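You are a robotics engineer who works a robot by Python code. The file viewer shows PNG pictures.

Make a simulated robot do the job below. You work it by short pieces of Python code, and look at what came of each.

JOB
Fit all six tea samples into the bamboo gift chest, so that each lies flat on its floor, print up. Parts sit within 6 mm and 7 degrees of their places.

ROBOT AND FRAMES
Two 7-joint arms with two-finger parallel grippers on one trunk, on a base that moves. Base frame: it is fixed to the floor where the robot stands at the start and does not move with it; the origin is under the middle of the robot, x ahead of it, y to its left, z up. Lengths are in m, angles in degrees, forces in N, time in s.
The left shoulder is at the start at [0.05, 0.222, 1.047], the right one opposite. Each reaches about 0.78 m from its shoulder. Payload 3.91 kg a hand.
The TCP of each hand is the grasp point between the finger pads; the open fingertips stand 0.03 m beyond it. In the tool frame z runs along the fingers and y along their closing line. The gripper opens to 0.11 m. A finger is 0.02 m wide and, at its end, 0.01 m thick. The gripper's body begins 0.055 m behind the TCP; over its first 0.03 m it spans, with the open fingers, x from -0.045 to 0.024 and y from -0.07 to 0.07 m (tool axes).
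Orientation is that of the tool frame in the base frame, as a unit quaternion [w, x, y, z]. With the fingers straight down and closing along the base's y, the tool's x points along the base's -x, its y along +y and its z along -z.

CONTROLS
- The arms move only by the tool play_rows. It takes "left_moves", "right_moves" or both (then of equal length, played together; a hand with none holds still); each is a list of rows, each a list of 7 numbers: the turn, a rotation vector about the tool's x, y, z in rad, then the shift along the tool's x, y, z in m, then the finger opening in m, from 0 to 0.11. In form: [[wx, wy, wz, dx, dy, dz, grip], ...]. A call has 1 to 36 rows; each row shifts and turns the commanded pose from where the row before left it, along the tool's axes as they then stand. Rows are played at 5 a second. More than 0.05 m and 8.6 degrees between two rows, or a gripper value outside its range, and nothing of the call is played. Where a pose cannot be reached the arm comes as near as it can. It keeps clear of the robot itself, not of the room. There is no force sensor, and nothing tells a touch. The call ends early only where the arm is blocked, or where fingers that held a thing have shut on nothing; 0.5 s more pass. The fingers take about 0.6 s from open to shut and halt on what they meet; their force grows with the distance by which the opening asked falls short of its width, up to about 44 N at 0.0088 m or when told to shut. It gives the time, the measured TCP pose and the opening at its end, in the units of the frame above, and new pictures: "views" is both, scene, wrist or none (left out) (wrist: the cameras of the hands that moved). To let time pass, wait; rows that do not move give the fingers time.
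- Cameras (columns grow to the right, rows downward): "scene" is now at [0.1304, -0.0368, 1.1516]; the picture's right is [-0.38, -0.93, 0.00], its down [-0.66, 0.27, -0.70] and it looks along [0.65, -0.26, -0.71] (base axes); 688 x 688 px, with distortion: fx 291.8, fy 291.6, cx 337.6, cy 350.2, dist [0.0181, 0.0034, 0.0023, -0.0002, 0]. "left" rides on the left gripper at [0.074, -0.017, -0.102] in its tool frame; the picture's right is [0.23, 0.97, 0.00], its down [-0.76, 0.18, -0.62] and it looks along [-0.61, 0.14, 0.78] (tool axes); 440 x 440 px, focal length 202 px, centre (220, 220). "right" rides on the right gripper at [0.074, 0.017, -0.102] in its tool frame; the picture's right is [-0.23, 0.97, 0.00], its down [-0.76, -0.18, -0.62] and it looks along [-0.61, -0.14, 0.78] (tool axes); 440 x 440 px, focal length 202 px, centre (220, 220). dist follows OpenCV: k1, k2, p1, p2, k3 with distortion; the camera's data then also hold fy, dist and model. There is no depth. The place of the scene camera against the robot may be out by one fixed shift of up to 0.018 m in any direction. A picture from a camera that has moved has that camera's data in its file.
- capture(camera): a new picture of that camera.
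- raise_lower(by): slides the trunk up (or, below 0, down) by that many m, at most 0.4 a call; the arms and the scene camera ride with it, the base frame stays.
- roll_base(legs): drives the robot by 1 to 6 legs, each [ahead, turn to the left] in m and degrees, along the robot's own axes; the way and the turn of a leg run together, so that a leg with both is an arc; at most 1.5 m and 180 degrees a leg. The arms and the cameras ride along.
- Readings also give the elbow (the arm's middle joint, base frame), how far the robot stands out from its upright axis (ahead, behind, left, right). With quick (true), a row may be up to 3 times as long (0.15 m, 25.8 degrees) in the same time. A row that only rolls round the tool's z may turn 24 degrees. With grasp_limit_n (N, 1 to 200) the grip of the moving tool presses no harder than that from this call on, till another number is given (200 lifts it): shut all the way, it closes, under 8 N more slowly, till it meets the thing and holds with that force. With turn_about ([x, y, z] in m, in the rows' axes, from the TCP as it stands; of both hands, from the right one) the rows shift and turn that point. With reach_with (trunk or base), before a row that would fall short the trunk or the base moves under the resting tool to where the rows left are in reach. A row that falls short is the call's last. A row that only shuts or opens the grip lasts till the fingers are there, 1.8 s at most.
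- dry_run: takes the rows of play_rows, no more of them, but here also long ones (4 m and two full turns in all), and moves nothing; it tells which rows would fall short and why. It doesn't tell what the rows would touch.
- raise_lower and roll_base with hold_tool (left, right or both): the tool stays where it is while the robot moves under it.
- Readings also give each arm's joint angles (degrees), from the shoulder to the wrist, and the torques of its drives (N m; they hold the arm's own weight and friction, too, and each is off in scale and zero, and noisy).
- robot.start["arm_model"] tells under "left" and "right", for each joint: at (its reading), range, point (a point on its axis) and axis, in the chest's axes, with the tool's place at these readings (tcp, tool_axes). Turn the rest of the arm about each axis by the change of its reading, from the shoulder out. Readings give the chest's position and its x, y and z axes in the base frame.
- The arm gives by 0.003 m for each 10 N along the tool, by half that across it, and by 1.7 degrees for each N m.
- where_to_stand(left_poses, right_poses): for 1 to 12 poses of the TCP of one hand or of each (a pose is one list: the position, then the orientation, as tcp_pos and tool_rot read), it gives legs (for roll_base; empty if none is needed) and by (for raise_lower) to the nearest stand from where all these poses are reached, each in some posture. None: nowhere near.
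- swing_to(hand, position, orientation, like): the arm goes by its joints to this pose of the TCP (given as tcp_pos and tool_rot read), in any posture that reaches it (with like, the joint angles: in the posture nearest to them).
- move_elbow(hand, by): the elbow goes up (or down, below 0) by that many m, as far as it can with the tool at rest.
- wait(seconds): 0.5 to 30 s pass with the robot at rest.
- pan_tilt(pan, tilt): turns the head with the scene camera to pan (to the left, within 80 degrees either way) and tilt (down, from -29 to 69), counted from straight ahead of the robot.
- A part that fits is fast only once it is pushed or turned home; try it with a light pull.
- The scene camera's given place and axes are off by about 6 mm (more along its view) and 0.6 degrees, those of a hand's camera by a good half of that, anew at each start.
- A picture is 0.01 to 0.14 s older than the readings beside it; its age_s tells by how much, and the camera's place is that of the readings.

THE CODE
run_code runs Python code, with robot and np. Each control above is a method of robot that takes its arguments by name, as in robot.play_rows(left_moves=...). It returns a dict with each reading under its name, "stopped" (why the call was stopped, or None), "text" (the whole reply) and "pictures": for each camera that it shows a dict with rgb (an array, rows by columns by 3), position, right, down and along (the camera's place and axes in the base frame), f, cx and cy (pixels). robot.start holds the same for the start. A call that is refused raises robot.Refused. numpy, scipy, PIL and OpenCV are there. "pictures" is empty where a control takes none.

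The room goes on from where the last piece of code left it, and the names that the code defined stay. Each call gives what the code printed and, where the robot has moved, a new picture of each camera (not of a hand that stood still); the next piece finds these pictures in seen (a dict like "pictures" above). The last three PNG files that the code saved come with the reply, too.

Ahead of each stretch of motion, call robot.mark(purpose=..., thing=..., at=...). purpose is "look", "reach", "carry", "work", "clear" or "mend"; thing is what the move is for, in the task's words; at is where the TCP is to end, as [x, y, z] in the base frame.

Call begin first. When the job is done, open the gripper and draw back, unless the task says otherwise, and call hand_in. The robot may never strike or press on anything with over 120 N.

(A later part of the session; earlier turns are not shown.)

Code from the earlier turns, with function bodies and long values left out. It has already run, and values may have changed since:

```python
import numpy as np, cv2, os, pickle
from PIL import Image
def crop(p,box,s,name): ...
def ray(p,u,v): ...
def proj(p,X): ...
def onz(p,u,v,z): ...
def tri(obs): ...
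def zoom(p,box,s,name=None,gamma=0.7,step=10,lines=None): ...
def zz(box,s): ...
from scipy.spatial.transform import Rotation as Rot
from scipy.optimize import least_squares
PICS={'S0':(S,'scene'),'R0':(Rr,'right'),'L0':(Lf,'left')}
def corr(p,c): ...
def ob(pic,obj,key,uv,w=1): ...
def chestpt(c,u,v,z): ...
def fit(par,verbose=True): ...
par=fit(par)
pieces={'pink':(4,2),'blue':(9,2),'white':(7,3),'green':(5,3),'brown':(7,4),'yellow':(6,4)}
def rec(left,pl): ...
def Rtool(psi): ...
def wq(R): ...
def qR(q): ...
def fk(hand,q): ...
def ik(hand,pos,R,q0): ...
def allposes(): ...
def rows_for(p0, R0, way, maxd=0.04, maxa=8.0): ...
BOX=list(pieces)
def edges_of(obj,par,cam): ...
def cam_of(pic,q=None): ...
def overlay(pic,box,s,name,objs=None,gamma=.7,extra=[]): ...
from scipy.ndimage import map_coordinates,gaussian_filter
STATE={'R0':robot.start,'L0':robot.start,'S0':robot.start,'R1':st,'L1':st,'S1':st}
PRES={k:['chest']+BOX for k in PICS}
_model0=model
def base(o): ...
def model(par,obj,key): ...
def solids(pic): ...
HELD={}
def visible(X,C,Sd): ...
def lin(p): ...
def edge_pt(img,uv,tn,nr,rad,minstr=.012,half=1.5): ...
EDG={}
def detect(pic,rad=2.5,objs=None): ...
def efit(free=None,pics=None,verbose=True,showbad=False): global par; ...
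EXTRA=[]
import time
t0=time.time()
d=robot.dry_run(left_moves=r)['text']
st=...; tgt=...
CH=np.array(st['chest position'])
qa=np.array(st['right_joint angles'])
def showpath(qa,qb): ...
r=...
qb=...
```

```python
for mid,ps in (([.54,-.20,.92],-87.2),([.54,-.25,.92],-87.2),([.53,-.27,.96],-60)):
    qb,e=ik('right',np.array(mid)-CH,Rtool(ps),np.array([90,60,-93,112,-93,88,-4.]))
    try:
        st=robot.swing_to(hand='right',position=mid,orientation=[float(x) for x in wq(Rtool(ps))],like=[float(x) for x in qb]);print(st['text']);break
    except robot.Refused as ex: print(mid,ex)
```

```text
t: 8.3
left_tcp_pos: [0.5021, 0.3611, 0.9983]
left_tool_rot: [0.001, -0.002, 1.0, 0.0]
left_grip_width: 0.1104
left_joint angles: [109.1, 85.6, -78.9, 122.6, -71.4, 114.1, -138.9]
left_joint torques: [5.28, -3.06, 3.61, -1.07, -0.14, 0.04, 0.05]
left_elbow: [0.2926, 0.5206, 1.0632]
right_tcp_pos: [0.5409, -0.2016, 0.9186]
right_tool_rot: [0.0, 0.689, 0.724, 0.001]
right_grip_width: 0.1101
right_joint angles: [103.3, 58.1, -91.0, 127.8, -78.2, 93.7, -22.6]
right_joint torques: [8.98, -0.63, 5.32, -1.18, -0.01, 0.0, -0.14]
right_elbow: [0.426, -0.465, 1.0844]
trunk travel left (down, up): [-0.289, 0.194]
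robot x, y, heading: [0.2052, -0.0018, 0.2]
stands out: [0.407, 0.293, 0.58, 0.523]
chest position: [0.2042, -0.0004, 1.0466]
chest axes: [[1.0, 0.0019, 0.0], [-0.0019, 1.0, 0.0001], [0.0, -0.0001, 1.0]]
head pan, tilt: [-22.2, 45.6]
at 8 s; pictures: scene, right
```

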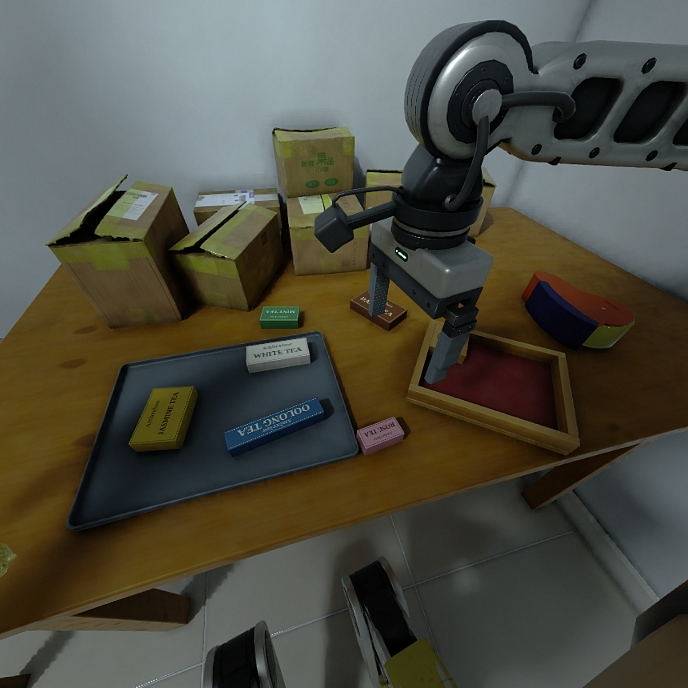

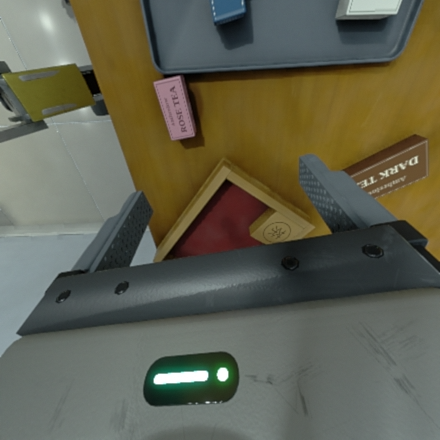

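```python
NOW=['chest']+BOX
def addpic(name,p,camname,s,held=None):
    PICS[name]=(p,camname);STATE[name]=s;PRES[name]=list(NOW);par.setdefault('d_'+name,np.zeros(6))
    if held is not None: HELD[name]=held
addpic('R2',seen['right'],'right',st)
def tcp(s=None): s=s or st;return np.array(s['right_tcp_pos']),qR(s['right_tool_rot'])
def yawtilt(R):
    M=R.as_matrix();return np.degrees(np.arctan2(-M[1,0],-M[0,0])).round(2),np.degrees(M[:2,2]).round(2)
CMD={'p':np.array([.54,-.20,.92]),'psi':-87.2,'g':.11}
def mkrows(P):
    rows=[];p,R=CMD['p'],Rtool(CMD['psi'])
    for x in P:
        pn,Rn=np.array(x[:3]),Rtool(x[3]);rows.append([float(a) for a in [*(R.inv()*Rn).as_rotvec(),*R.inv().apply(pn-p),x[4]]]);p,R=pn,Rn
    return rows
def curve(p1,psi1,g1,up0=0,up1=0,start=None,step=.04,amax=8.3,gspan=(.15,.8),aspan=(0,1),nmin=1):
    s=np.array(start if start is not None else [*CMD['p'],CMD['psi'],CMD['g']],float)
    p0=s[:3];p1=np.array(p1,float);t=np.linspace(0,1,400)[:,None]
    a=p0+([0,0,up0] if up0 else (p1-p0)/3);b=p1+([0,0,up1] if up1 else (p0-p1)/3)
    C=(1-t)**3*p0+3*t*(1-t)**2*a+3*t*t*(1-t)*b+t**3*p1
    L=np.r_[0,np.cumsum(np.linalg.norm(np.diff(C,axis=0),axis=1))]+t[:,0]*1e-9
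    n=max(nmin,int(np.ceil(max(L[-1]/step,abs(psi1-s[3])/amax/(aspan[1]-aspan[0])))))
    out=[]
    for f in np.arange(1,n+1)/n:
        out.append([*[np.interp(f*L[-1],L,C[:,k]) for k in range(3)],np.interp(f,aspan,[s[3],psi1]),np.interp(f,gspan,[s[4],g1])])
    return out
def play(P,**kw):
    global st
    rows=mkrows(P);d=robot.dry_run(right_moves=rows)['text']
    if 'every row' not in d: raise Exception(d)
    st=robot.play_rows(right_moves=rows,**kw)
    CMD.update(p=np.array(P[-1][:3]),psi=P[-1][3],g=P[-1][4])
    p,R=tcp();print('t',st['t'],'stopped',st['stopped'],'tcp',p,'cmd',CMD['p'].round(4),round(CMD['psi'],2),yawtilt(R),'grip',st['right_grip_width'],'q',st['right_joint angles'])
    if st['stopped']: raise Exception(st['text'])
def snap(name,cam='right',held=None):
    s=robot.capture(camera=cam);addpic(name,s['pictures'][cam],cam,s if 'right_tcp_pos' in s else st,held);return s
play(curve([*par['blue'][:2],.84],-87.2,.052,up1=.05))
s=snap('R3');print(s.keys())
par['unit']=np.array([.015,.002])
EXTRA=[lambda q:np.concatenate([(q[n][3:5]-(np.array(pieces[n])*q['unit'][0]-q['unit'][1]))/.0001 for n in BOX])]
for n in BOX: par[n][3:5]=np.array(pieces[n])*.015-.002
overlay('R2',(100,0,440,270),4,'a.png');overlay('R3',(60,0,400,270),4,'b.png')
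```

```text
t 9.7 stopped None tcp [ 0.5645 -0.0374  0.841 ] cmd [ 0.5629 -0.0379  0.84  ] -87.2 (np.float64(-87.25), array([ 0.09, -0.24])) grip 0.0522 q [94.0, 23.6, -97.2, 111.9, -88.7, 83.6, -4.6]
dict_keys(['stopped', 'text', 'taken', 'pictures'])
at 10 s; pictures: scene, right, a.png, b.png
```

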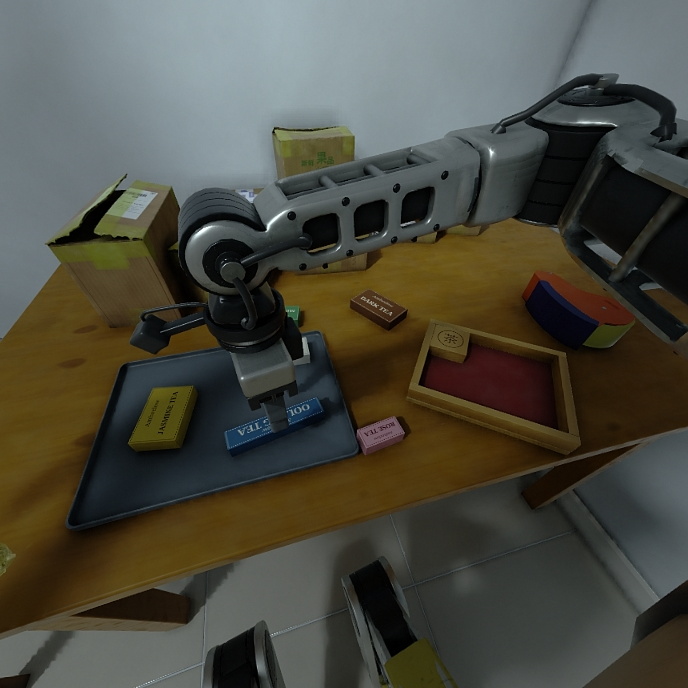

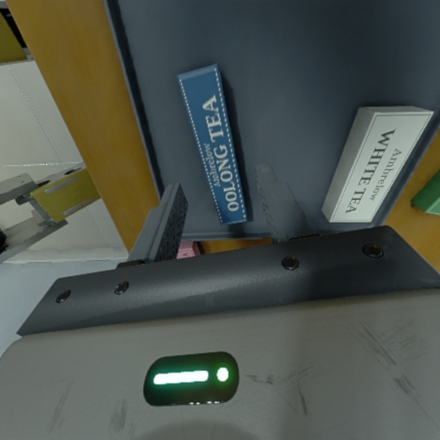

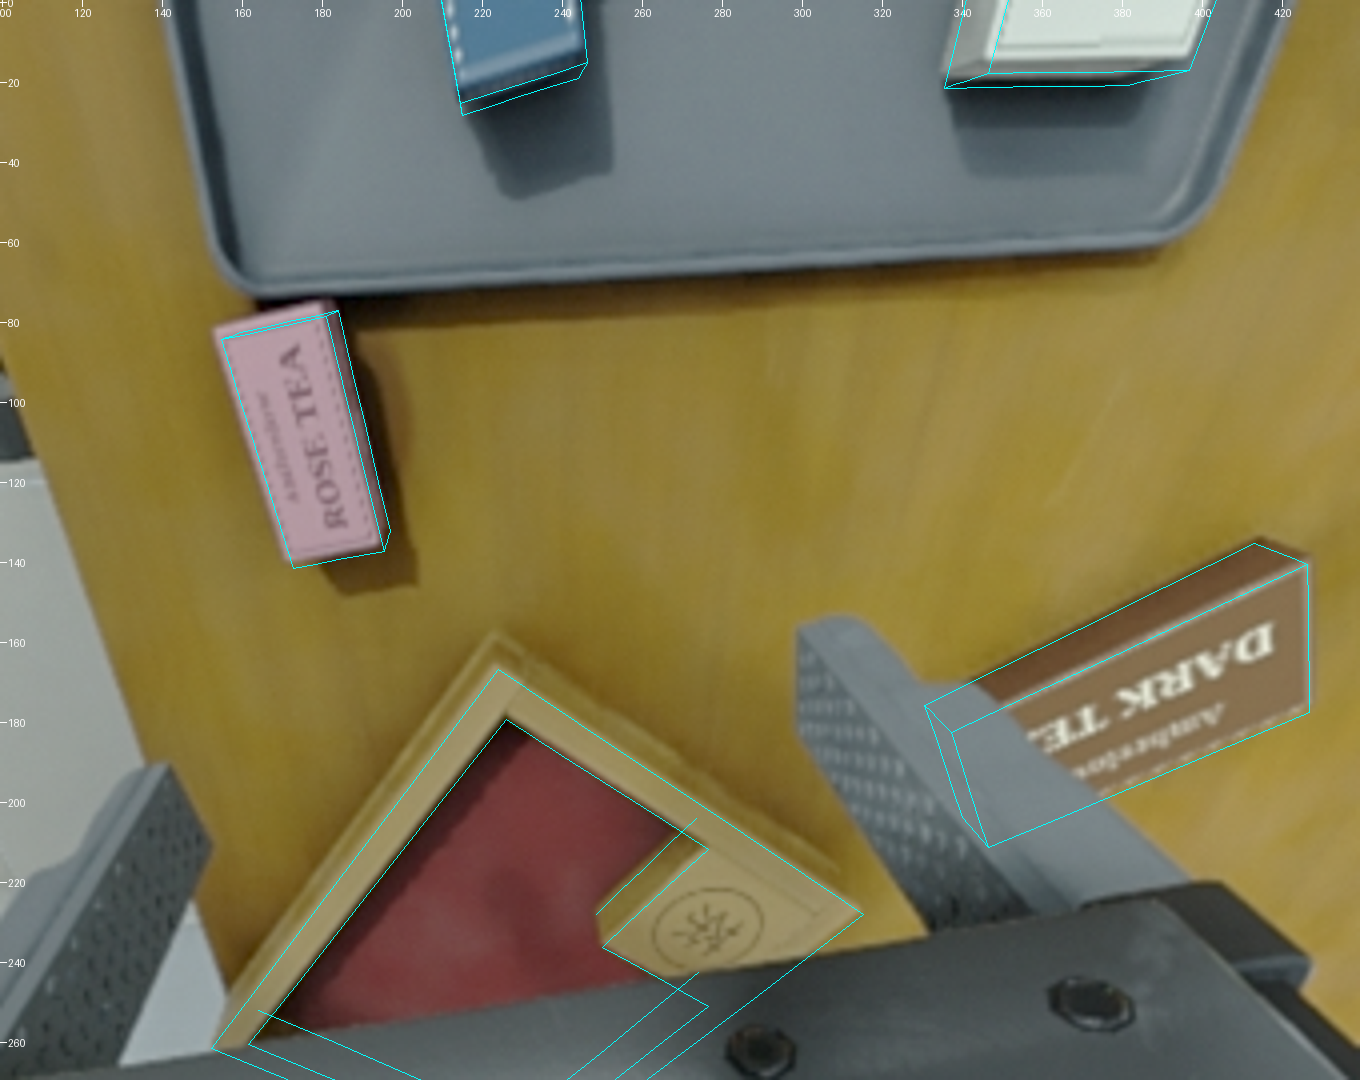

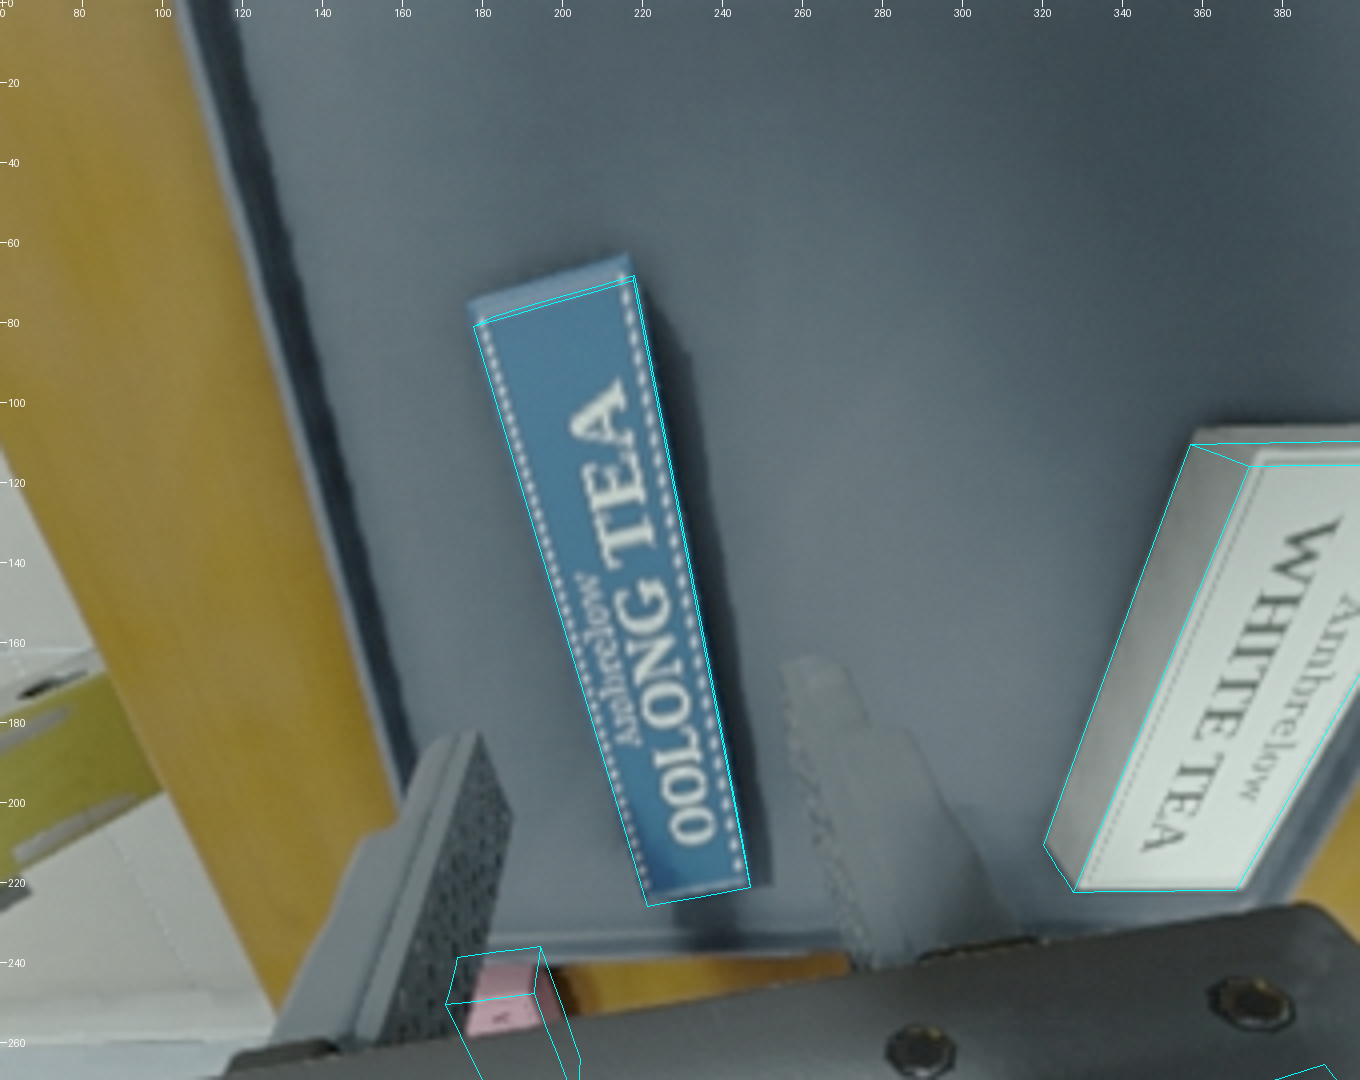

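```python
A=zz((100,0),4);B=zz((60,0),4)
PT=[('R2','pink',(1,1,1),A(213,328)),('R2','pink',(-1,1,1),A(286,563)),('R2','chest','NL',A(506,720)),('R2','white',(-1,1,0),A(946,80)),('R3','blue',(1,1,1),B(467,302)),('R3','blue',(1,-1,1),B(627,254)),('R3','blue',(-1,-1,1),B(749,885)),('R3','white',(1,1,0),B(1197,428)),('R3','white',(-1,1,1),B(1075,892))]
def ptres(q): return np.concatenate([(proj(cam_of(p,q),model(q,o,k))[0]-uv)/.5 for p,o,k,uv in PT]+[np.zeros(0)])
EXTRA.append(ptres)
EDG['R2']=[];EDG['R3']=[]
efit(verbose=False);PT=[]
for rad in (1.5,1.0):
    for p in PICS: detect(p,rad if p in('R2','R3') else 1.0)
    efit(verbose=2 if rad==1.0 else False)
def fingerlines(pic):
    s=STATE[pic];T,R=tcp(s);g=s['right_grip_width']/2
    return [(T+R.apply([[-.01,sg*g,-.01],[-.01,sg*g,.03],[.01,sg*g,.03],[.01,sg*g,-.01]]),'red') for sg in(1,-1)]
overlay('R2',(100,0,440,270),4,'a.png',extra=fingerlines('R2'));overlay('R3',(140,40,400,270),5,'b.png',extra=fingerlines('R3'))
```

```text
c_scene [-0.0026  0.0095  0.0161 -0.0109  0.0062  0.0009] +- [0.0011 0.0015 0.0015 0.0014 0.0019 0.0019]
c_right [-0.0002  0.0033  0.0042  0.0067  0.0028 -0.0004] +- [0.0007 0.0013 0.0014 0.0017 0.0016 0.0018]
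c_left [ 0.0012  0.0007 -0.0027  0.0011  0.0042 -0.0033] +- [0.001  0.0014 0.0016 0.0021 0.002  0.002 ]
zt [0.7507] +- [0.0019]
ztray [0.0046] +- [0.0003]
h [0.0213] +- [0.0002]
chest [ 0.5396 -0.2489 -2.362   0.1952  0.1499  0.0594  0.0594  0.0124  0.7814  0.7608] +- [0.0006 0.0005 0.0023 0.0004 0.0004 0.0002 0.0002 0.0001 0.0019 0.0019]
pink [ 0.4979 -0.1643  1.5699  0.0583  0.0283] +- [0.0006 0.0006 0.0049 0.0002 0.0001]
blue [ 0.5634 -0.0367  1.6159  0.133   0.0281] +- [0.0007 0.0007 0.0027 0.0003 0.0001]
white [ 0.6948 -0.0724  1.4018  0.1031  0.0433] +- [0.0008 0.0007 0.0037 0.0002 0.0002]
green [ 0.7967 -0.1022  1.1913  0.0731  0.0432] +- [0.001  0.0008 0.0087 0.0002 0.0002]
brown [ 0.7479 -0.2932  0.3958  0.103   0.0582] +- [0.0008 0.0006 0.005  0.0003 0.0002]
yellow [ 0.6367  0.1037 -0.3103  0.0881  0.0582] +- [0.0009 0.001  0.0041 0.0002 0.0002]
d_S0 [ 0.     -0.      0.0001 -0.0003  0.0002  0.    ] +- [0.0004 0.0004 0.0004 0.0011 0.0011 0.0011]
d_R0 [ 0.0002  0.0002 -0.0001 -0.0008  0.001   0.0004] +- [0.0005 0.0005 0.0005 0.0011 0.0012 0.0012]
d_L0 [ 0.0003 -0.0001  0.0001 -0.0005  0.0008  0.0001] +- [0.0005 0.0005 0.0004 0.0012 0.0012 0.0011]
d_S1 [-0.      0.     -0.     -0.0001  0.     -0.    ] +- [0.0004 0.0004 0.0004 0.0011 0.0011 0.0011]
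d_R1 [-0.0002  0.0001  0.      0.0006 -0.0012 -0.0004] +- [0.0005 0.0004 0.0004 0.0012 0.0011 0.001 ]
d_L1 [-0.0002  0.0001 -0.0002  0.0006 -0.0005 -0.0004] +- [0.0004 0.0005 0.0004 0.0012 0.0012 0.0011]
d_R2 [ 0.      0.     -0.0006  0.0008  0.0012  0.0014] +- [0.0004 0.0004 0.0004 0.0013 0.0012 0.001 ]
d_R3 [-0.0001 -0.0001  0.0008  0.     -0.0008 -0.0014] +- [0.0004 0.0004 0.0004 0.0014 0.0012 0.0011]
unit [0.015  0.0017] +- [0.     0.0002]
rms 0.40311049599245197
at 10 s; pictures: a.png, b.png
```

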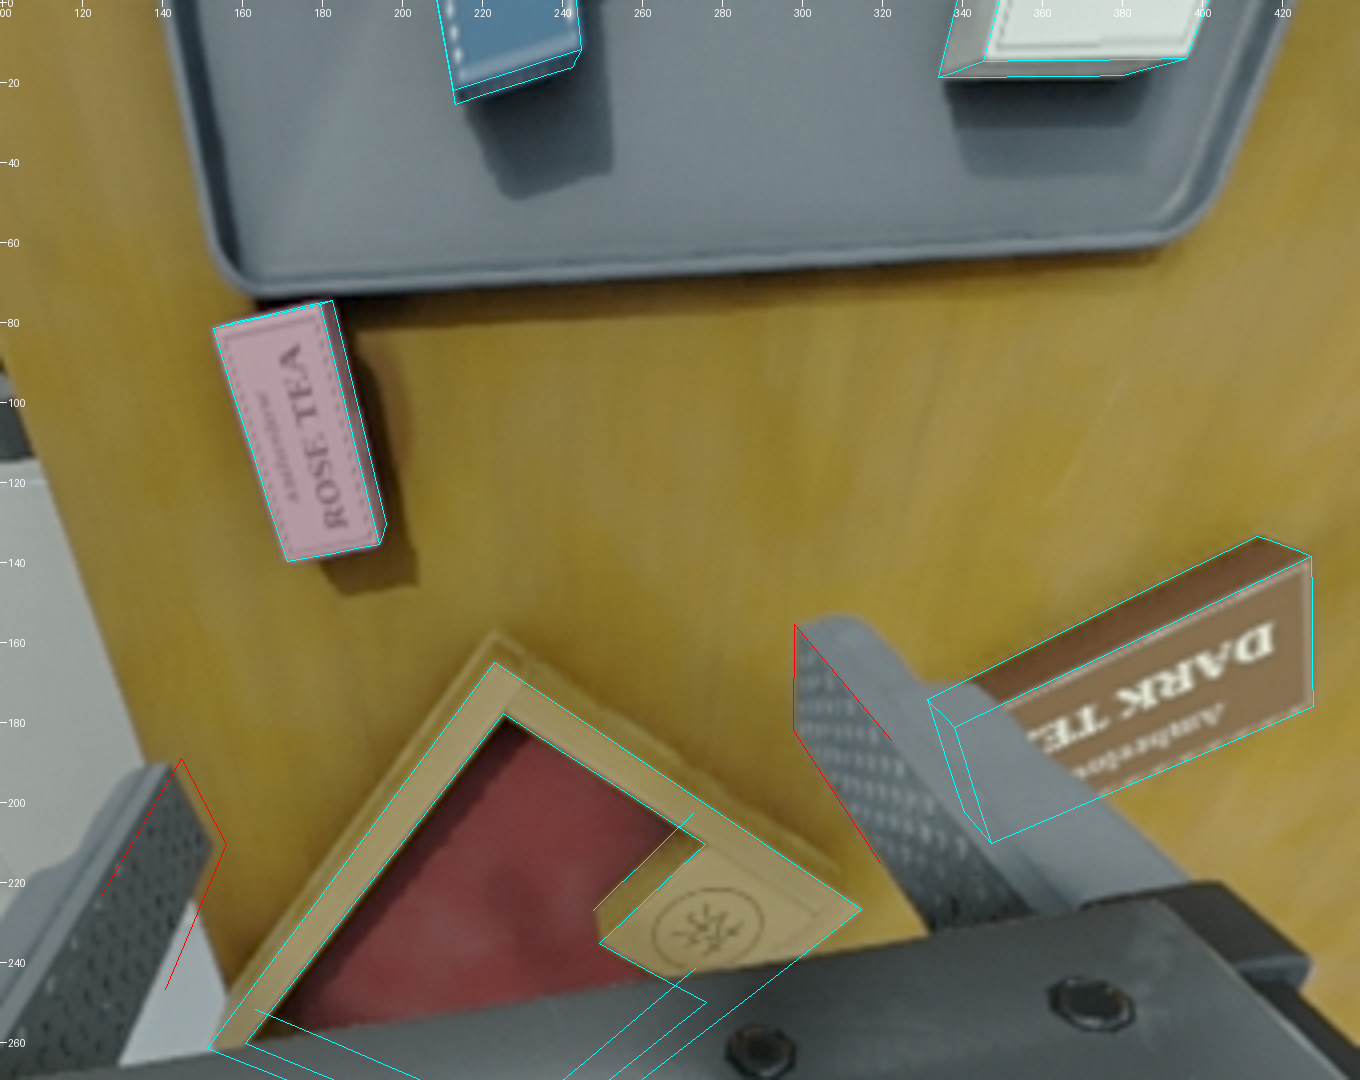

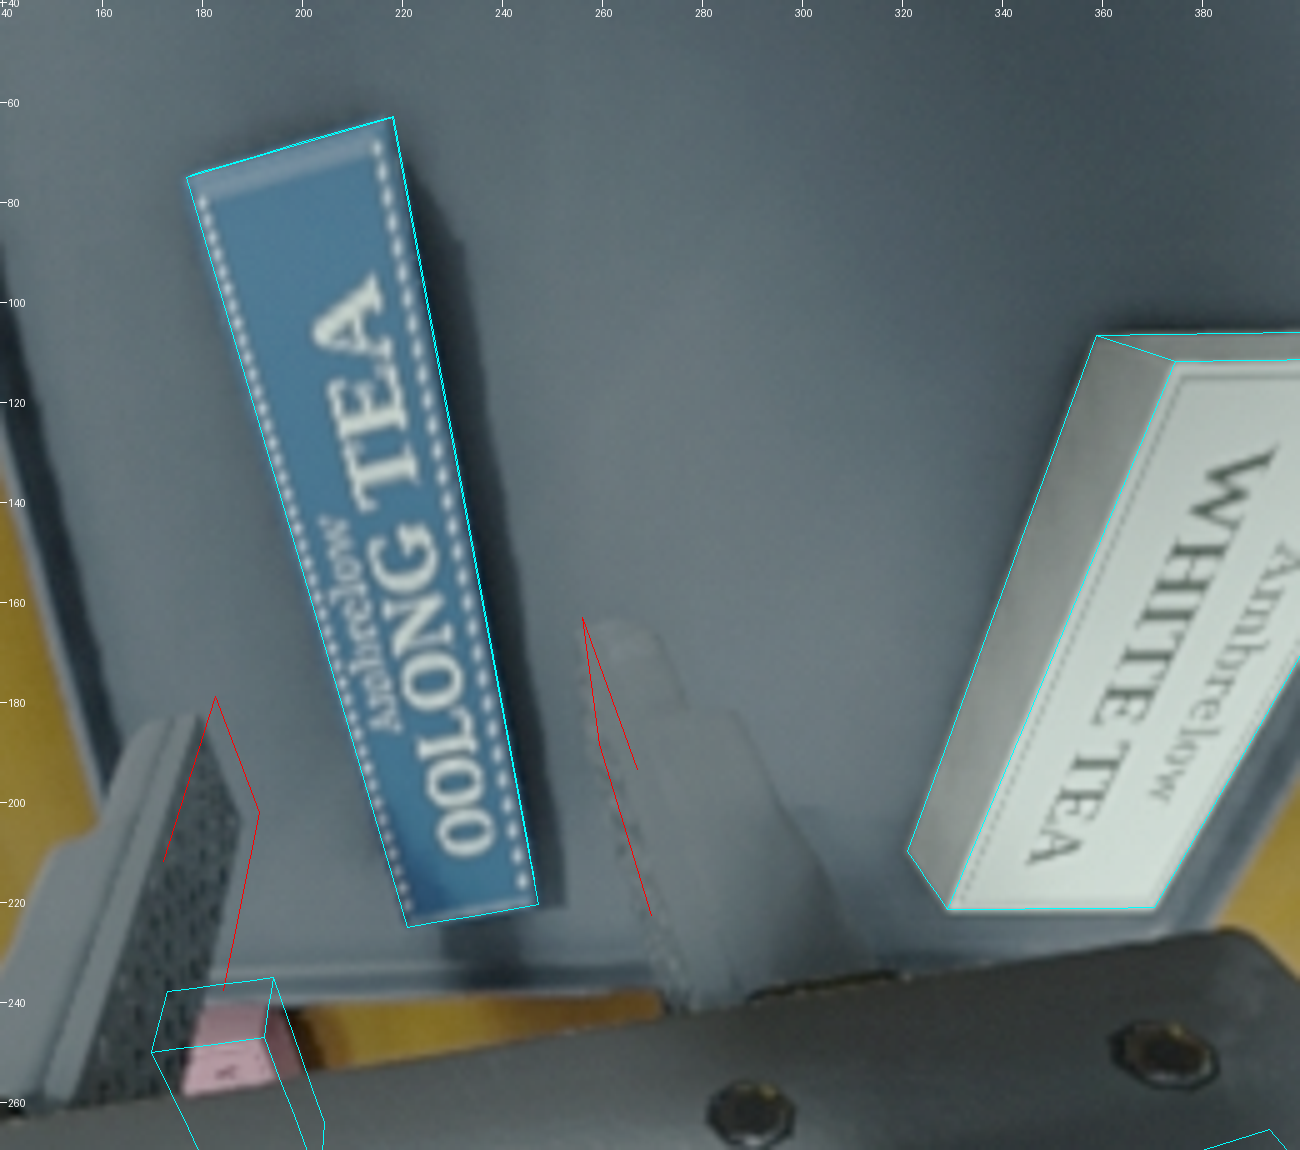

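```python
ims=[zoom(PICS[p][0],b,12,step=5,gamma=.8) for p,b in (('R2',(120,175,170,225)),('R2',(285,145,335,195)),('R3',(155,170,205,220)),('R3',(240,150,290,200)))]
W_=Image.new('RGB',(1200,1200))
from PIL import ImageOps
for i,im in enumerate(ims): W_.paste(ImageOps.autocontrast(im,cutoff=2) if i==3 else im,(600*(i%2),600*(i//2)))
W_.save('a.png')
for p in('R0','R1','R2','R3'):
    T,R=tcp(STATE[p]);c=PICS[p][0];print(R.inv().apply(c['position']-T).round(4),R.inv().apply(c['along']).round(4),R.inv().apply(c['right']).round(4))
```

```text
[ 0.0746  0.0176 -0.1021] [-0.6079 -0.1397  0.7817] [-0.2271  0.9739 -0.0024]
[ 0.0741  0.018  -0.1024] [-0.6076 -0.139   0.782 ] [-0.2277  0.9737 -0.0037]
[ 0.0745  0.0165 -0.1023] [-0.6076 -0.1419  0.7816] [-0.228   0.9737 -0.0004]
[ 0.0733  0.0162 -0.103 ] [-0.6057 -0.1428  0.7828] [-0.2285  0.9735  0.0008]
at 10 s; pictures: a.png
```

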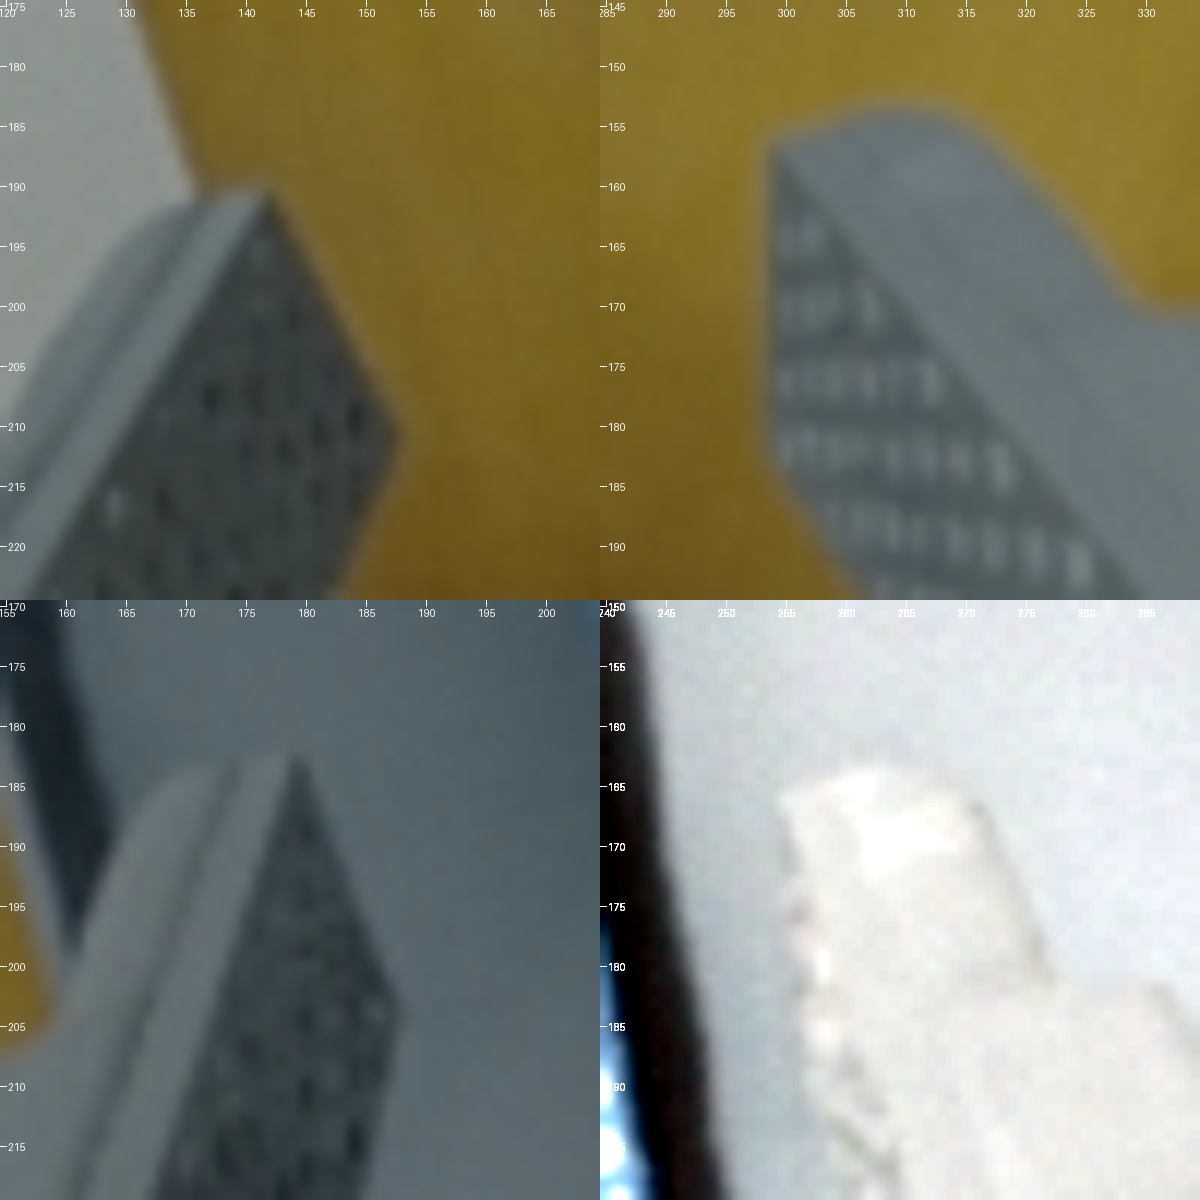

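```python
_al=np.array([-.6072,-.1417,.7818]);_al/=np.linalg.norm(_al);_ri=np.cross(_al,[0,0,1]);_ri/=np.linalg.norm(_ri)
TC={'position':np.array([.0741,.0171,-.1022]),'right':_ri,'down':np.cross(_al,_ri),'along':_al,'f':202.1,'cx':220.,'cy':220.}
print(TC)
FO=[(.110,-1,1,(142.0,189.6)),(.110,-1,-1,(153.0,210.8)),(.110,1,1,(298.2,155.8)),(.110,1,-1,(298.2,182.5)),(.0521,-1,1,(179.3,182.0)),(.0521,-1,-1,(188.0,203.8)),(.0521,1,1,(254.3,165.6))]
par['fing']=np.array([.01,0.,.03])
def fres(q):
    c=corr(TC,q['c_right']);w,e,z=q['fing']
    return np.concatenate([(proj(c,[sx*w,sy*(g/2+e),z])[0]-uv)/.4 for g,sy,sx,uv in FO]+[(q['fing']-[.01,0,.03])/[.0005,.001,.0003]])
EXTRA.append(fres)
efit();print((fres(par)*.4).round(2))
```

```text
{'position': array([ 0.0741,  0.0171, -0.1022]), 'right': array([-0.22726004,  0.97383411,  0.        ]), 'down': array([-0.76135037, -0.1776735 , -0.62352044]), 'along': array([-0.60720547, -0.14170128,  0.78180705]), 'f': 202.1, 'cx': 220.0, 'cy': 220.0}
c_scene [-0.0033  0.0099  0.017  -0.0108  0.0066  0.001 ] +- [0.0008 0.0008 0.001  0.0014 0.0017 0.0016]
c_right [ 0.0005  0.0025  0.0047  0.006   0.0024 -0.0003] +- [0.0002 0.0003 0.0008 0.0017 0.0014 0.0014]
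c_left [ 0.0014  0.0005 -0.0017  0.0009  0.0038 -0.0032] +- [0.0009 0.001  0.001  0.002  0.0018 0.0017]
zt [0.7498] +- [0.0008]
ztray [0.0046] +- [0.0003]
h [0.0213] +- [0.0002]
chest [ 0.5401 -0.2486 -2.3625  0.1952  0.15    0.0594  0.0594  0.0124  0.7805  0.76  ] +- [0.0004 0.0004 0.0018 0.0004 0.0003 0.0002 0.0002 0.0001 0.0008 0.0009]
pink [ 0.4984 -0.164   1.5695  0.0583  0.0283] +- [0.0004 0.0004 0.0047 0.0001 0.0001]
blue [ 0.564  -0.0365  1.6157  0.133   0.0281] +- [0.0004 0.0005 0.0024 0.0003 0.0001]
white [ 0.6954 -0.0722  1.4016  0.1031  0.0433] +- [0.0006 0.0005 0.0035 0.0002 0.0001]
green [ 0.7972 -0.102   1.1905  0.0731  0.0432] +- [0.0008 0.0006 0.0087 0.0002 0.0002]
brown [ 0.7485 -0.2931  0.3959  0.103   0.0582] +- [0.0007 0.0006 0.0048 0.0002 0.0002]
yellow [ 0.6373  0.1039 -0.3106  0.0881  0.0582] +- [0.0006 0.0007 0.0039 0.0002 0.0002]
unit [0.015  0.0017] +- [0.     0.0002]
fing [0.0098 0.0007 0.03  ] +- [0.0001 0.0003 0.0003]
rms 0.4045191023188541
[-0.11  0.18  0.23  0.12  0.13  0.19 -0.1  -0.35  0.01 -0.3   0.11  0.2   0.   -0.1  -0.18  0.29 -0.04]
at 10 s; pictures: none, as the robot has not moved
```

```python
def toolpose(pic,q=None):
    q=q or par;c=cam_of(pic,q);t=corr(TC,q['c_right'])
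    M=np.c_[c['right'],c['down'],c['along']]@np.c_[t['right'],t['down'],t['along']].T
    return c['position']-M@t['position'],M
T,M=toolpose('R3');print(T.round(4),yawtilt(Rot.from_matrix(M)))
g=[.5635,-.0367,.7985]
robot.mark(purpose="reach",thing="oolong tea sample",at=g)
P=curve(g,-87.4,.042,nmin=3)
play(P+[[*g,-87.4,0.0]],grasp_limit_n=20)
snap('R4');overlay('R4',(100,20,400,270),5,'a.png',extra=fingerlines('R4'))
```

```text
[ 0.5631 -0.0383  0.8409] (np.float64(-87.29), array([-0.02, -0.11]))
t 11.9 stopped None tcp [ 0.5644 -0.0355  0.8001] cmd [ 0.5635 -0.0367  0.7985] -87.4 (np.float64(-87.16), array([-0.08, -0.25])) grip 0.0279 q [89.6, 22.6, -100.7, 110.6, -94.2, 80.2, -4.2]
at 12 s; pictures: scene, right, a.png
```

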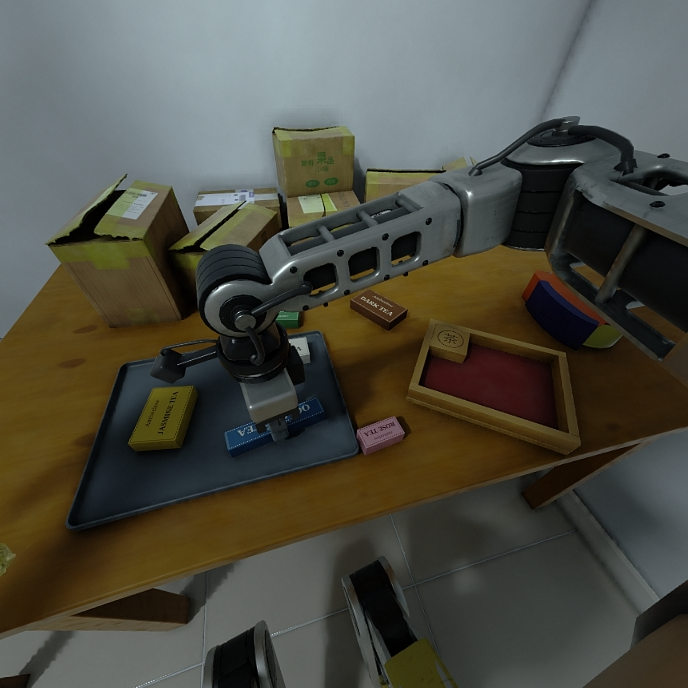

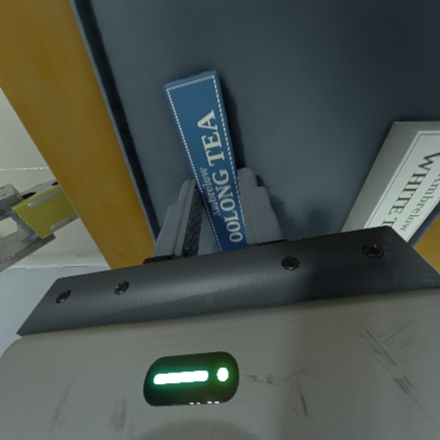

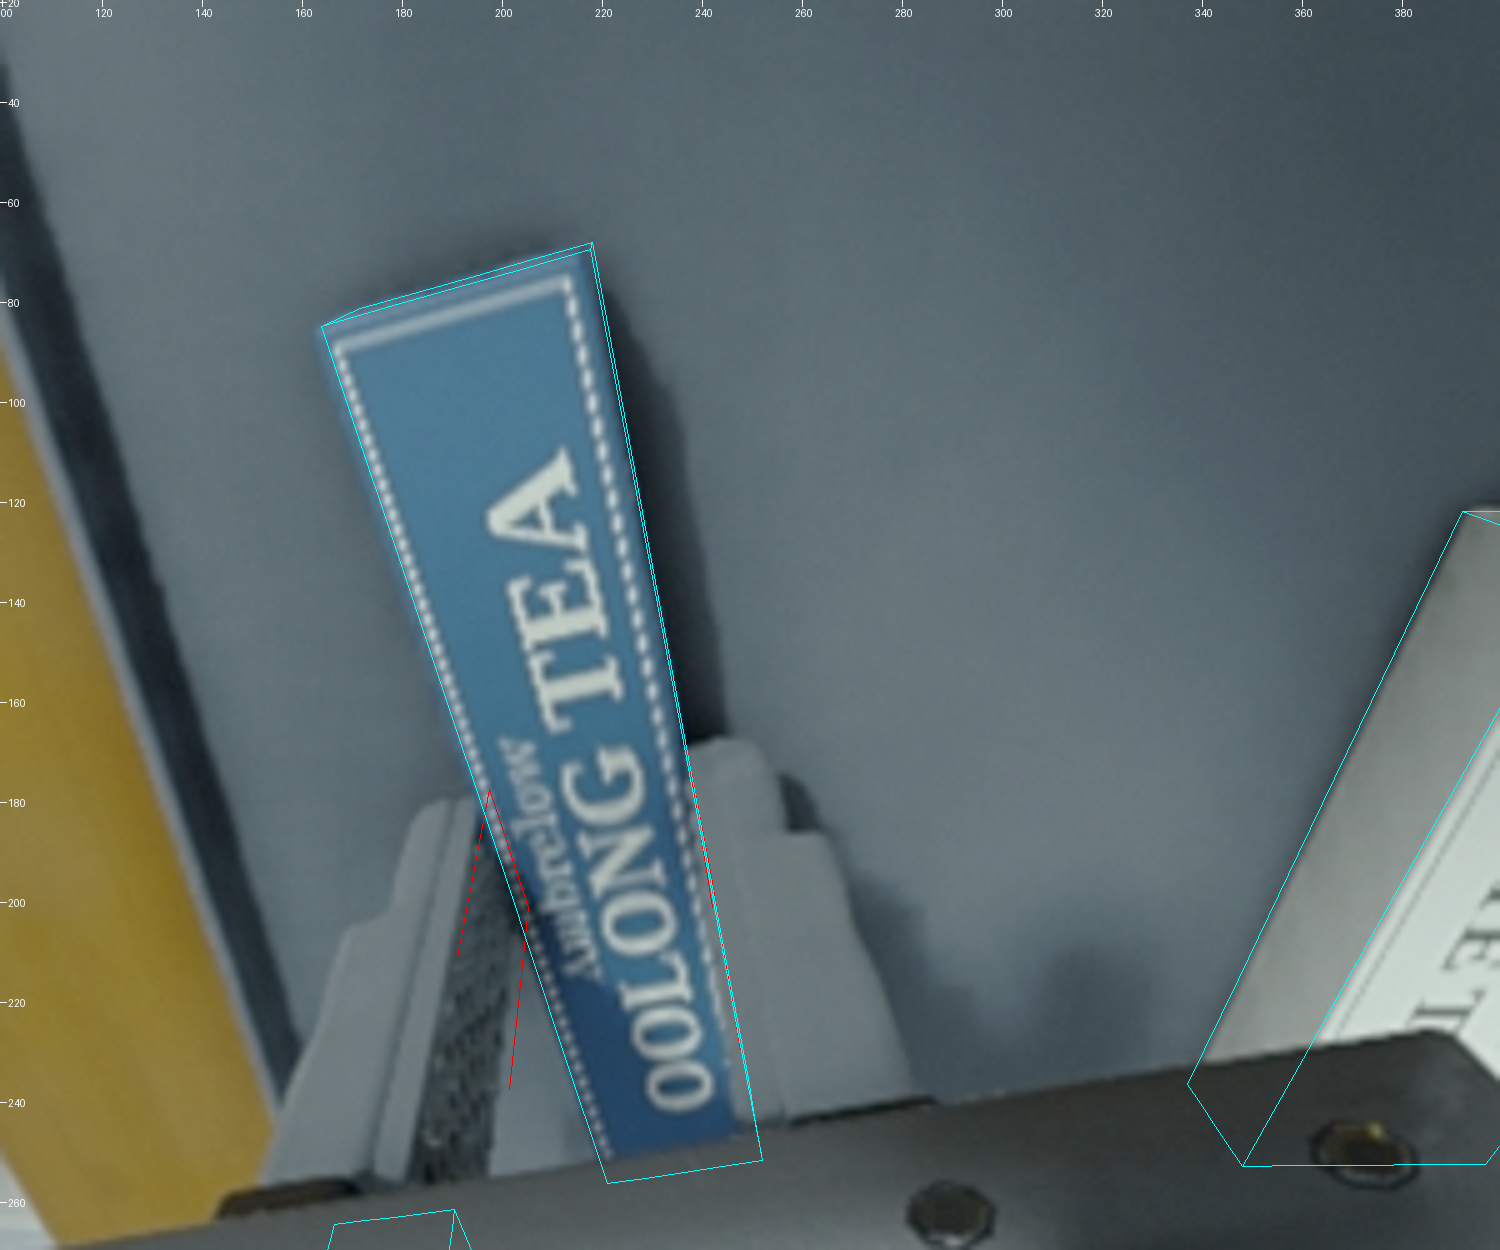

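```python
CA=lambda:np.degrees(par['chest'][2])
NOW.remove('blue')
robot.mark(purpose="carry",thing="oolong tea sample",at=[float(x) for x in chestpt(par['chest'],.067,.0145,.812)])
play(curve(chestpt(par['chest'],.070,.0175,.832),CA(),0,up0=.09,up1=.05,step=.035))
snap('R5',held=(-.07,.07,-.016,.016,.022,.047));snap('S5','scene',held=(-.07,.07,-.016,.016,.022,.047))
overlay('R5',(100,20,440,270),4,'a.png',objs=['chest','pink'])
```

```text
t 14.4 stopped None tcp [ 0.5032 -0.3111  0.8321] cmd [ 0.5026 -0.3103  0.832 ] -135.36 (np.float64(-135.23), array([-0.06, -0.15])) grip 0.0278 q [93.7, 84.9, -99.3, 134.2, -93.7, 85.9, 4.7]
at 14 s; pictures: scene, right, a.png
```

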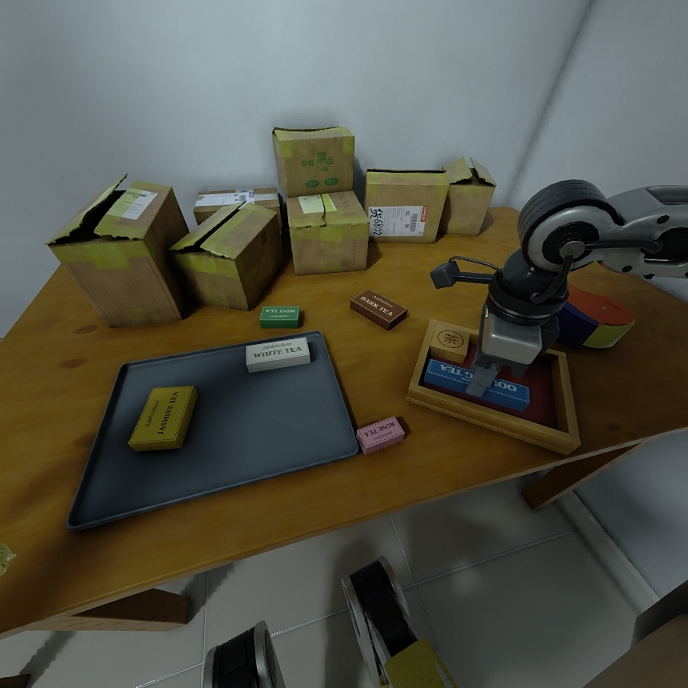

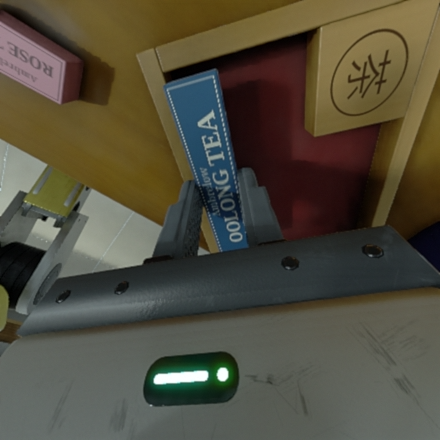

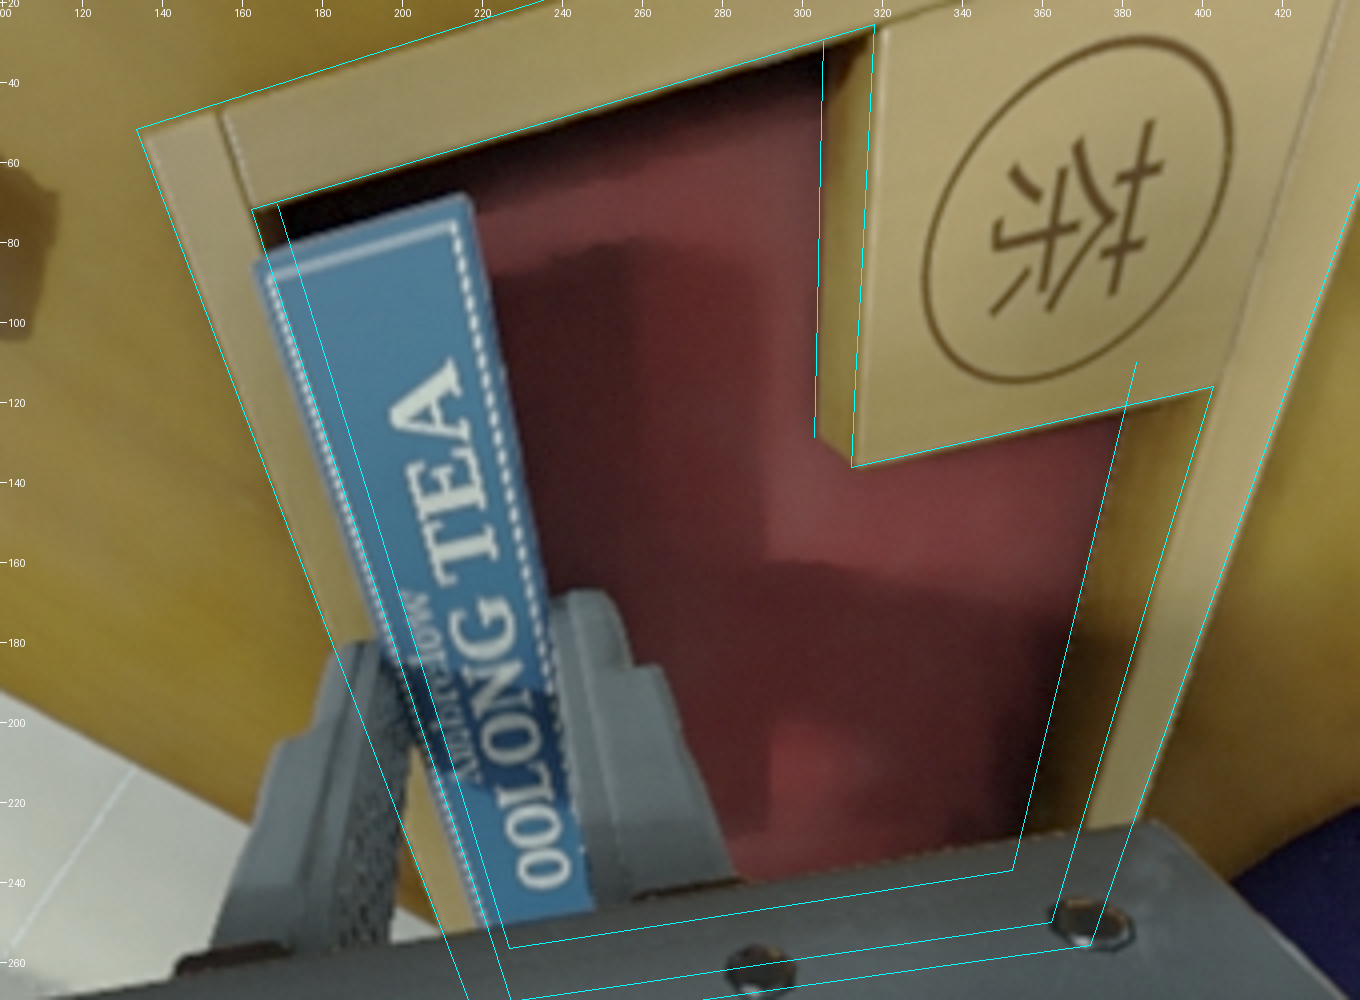

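```python
def heldpt(n,hp,key):
    return hp[:3]+Rot.from_rotvec(hp[3:]).apply([key[0]*par[n][3]/2,key[1]*par[n][4]/2,(1-key[2])*par['h'][0]])
CS=[(-1,-1),(1,-1),(1,1),(-1,1)]
def fitheld(n,pic,hp0,rads=(3,1.5,1.2)):
    c=corr(TC,par['c_right']);c['rgb']=PICS[pic][0]['rgb'];img=lin(c);hp=np.array(hp0,float);g=STATE[pic]['right_grip_width']/2
    Sd=[(np.array([x0,y0,z0]),np.diag([1/(x1-x0),1/(y1-y0),1/(z1-z0)])) for x0,x1,y0,y1,z0,z1 in [(-.013,.013,g-.002,g+.02,-.06,.033),(-.013,.013,-g+.002,-g-.02,-.06,.033),(-.047,.027,-.073,.073,-.085,-.053)]]
    for rad in rads:
        O=[]
        for i in range(4):
            a,b=CS[i]+(1,),CS[(i+1)%4]+(1,);pa,pb=heldpt(n,hp,a),heldpt(n,hp,b)
            nrm=(pa+pb)/2-hp[:3]
            if nrm@(c['position']-(pa+pb)/2)/np.linalg.norm(nrm)>.006: lst=[(a[:2]+(0,),b[:2]+(0,))]
            else: lst=[(a,b)]
            for a,b in lst:
                pa,pb=heldpt(n,hp,a),heldpt(n,hp,b);e=proj(c,[pa,pb]);tn=(e[1]-e[0])/np.linalg.norm(e[1]-e[0]);nr=np.array([-tn[1],tn[0]]);pts=[]
                for f in np.linspace(.06,.94,30):
                    X=pa+f*(pb-pa)
                    if visible(X,c['position'],Sd):
                        r=edge_pt(img,proj(c,X)[0],tn,nr,rad)
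                        if r is not None: pts.append(r)
                if pts: O.append((a,b,np.array(pts)))
        def res(h):
            r=[]
            for a,b,pts in O:
                e=proj(c,[heldpt(n,h,a),heldpt(n,h,b)]);tn=(e[1]-e[0])/np.linalg.norm(e[1]-e[0]);r.append((pts-e[0])@[-tn[1],tn[0]]/.7)
            return np.concatenate(r+[(h-hp0)/[.002,.0006,.001,.01,.015,.01]])
        s=least_squares(res,hp,loss='soft_l1',x_scale=.01);hp=s.x
    print('held',(hp[:3]*1000).round(1),np.degrees(hp[3:]).round(2),'rms',(np.sqrt(np.mean(s.fun**2))*.7).round(2),[len(o[2]) for o in O])
    return hp
def tochest(X):
    c=par['chest'];eu=np.array([np.cos(c[2]),np.sin(c[2])]);d=np.atleast_2d(X)[:,:2]-c[:2]
    return np.c_[d@eu,d@[-eu[1],eu[0]],np.atleast_2d(X)[:,2]-c[9]]
def report(n,pic,hp):
    T,M=toolpose(pic);print('tool',T.round(4),'err',((T-CMD['p'])*1000).round(1),yawtilt(Rot.from_matrix(M)),'tips over floor',round((T[2]-.03-par['chest'][9])*1000,1))
    B=tochest([T+M@heldpt(n,hp,k+(0,)) for k in CS]);print('bottom corners mm\n',(B*1000).round(1),'centre',(B.mean(0)*1000).round(1))
    return [(np.array([T+M@heldpt(n,hp,k+(z,)) for k in CS+CS[:1]]),col) for z,col in((1,'red'),(0,'orange'))],B
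PRES['R5']=['chest','pink'];PRES['R4']=['white']
for rad in (2.5,1.2):
    detect('R5',rad);detect('R4',1.2);efit(verbose=rad<2)
hp=fitheld('blue','R5',np.array([0,0,.0238,0,0,0]),rads=(1.5,1.2))
L,B=report('blue','R5',hp);overlay('R5',(100,20,440,270),4,'a.png',objs=['chest'],extra=L)
```

```text
c_scene [-0.0033  0.0099  0.0168 -0.0104  0.0066  0.0013] +- [0.0008 0.0007 0.0009 0.0014 0.0016 0.0015]
c_right [ 0.0005  0.0024  0.0046  0.0055  0.0025 -0.    ] +- [0.0002 0.0003 0.0007 0.0014 0.0013 0.0012]
c_left [ 0.0015  0.0006 -0.0018  0.0005  0.0036 -0.0032] +- [0.0009 0.001  0.0009 0.002  0.0018 0.0016]
zt [0.7498] +- [0.0007]
ztray [0.0045] +- [0.0003]
h [0.0214] +- [0.0001]
chest [ 0.5402 -0.2487 -2.3627  0.1955  0.1503  0.0594  0.0593  0.0123  0.7805  0.7597] +- [0.0003 0.0004 0.0016 0.0003 0.0003 0.0002 0.0002 0.0001 0.0007 0.0007]
pink [ 0.4986 -0.1641  1.5689  0.0582  0.0282] +- [0.0003 0.0004 0.0037 0.0001 0.0001]
blue [ 0.5642 -0.0365  1.6152  0.1331  0.028 ] +- [0.0004 0.0004 0.0023 0.0002 0.0001]
white [ 0.6957 -0.0723  1.4024  0.1032  0.0432] +- [0.0005 0.0005 0.0031 0.0002 0.0001]
green [ 0.7977 -0.1022  1.1905  0.0731  0.0432] +- [0.0007 0.0006 0.0086 0.0002 0.0001]
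brown [ 0.7488 -0.2934  0.3954  0.1031  0.0581] +- [0.0006 0.0005 0.0048 0.0002 0.0001]
yellow [ 0.6376  0.1039 -0.311   0.0881  0.0582] +- [0.0006 0.0006 0.0038 0.0002 0.0001]
unit [0.015  0.0018] +- [0.     0.0001]
fing [0.0098 0.0008 0.03  ] +- [0.0001 0.0002 0.0003]
rms 0.40086372577284757
held [ 0.5  0.8 24.4] [-0.03 -0.21 -0.14] rms 0.18 [19, 30, 12]
tool [ 0.5023 -0.3118  0.832 ] err [-0.3 -1.5  0. ] (np.float64(-135.28), array([-0.11, -0.11])) tips over floor 42.4
bottom corners mm
 [[137.6   5.3  27. ]
 [  4.5   4.8  26.1]
 [  4.3  32.7  26.2]
 [137.5  33.3  27. ]] centre [71.  19.  26.6]
at 14 s; pictures: a.png
```

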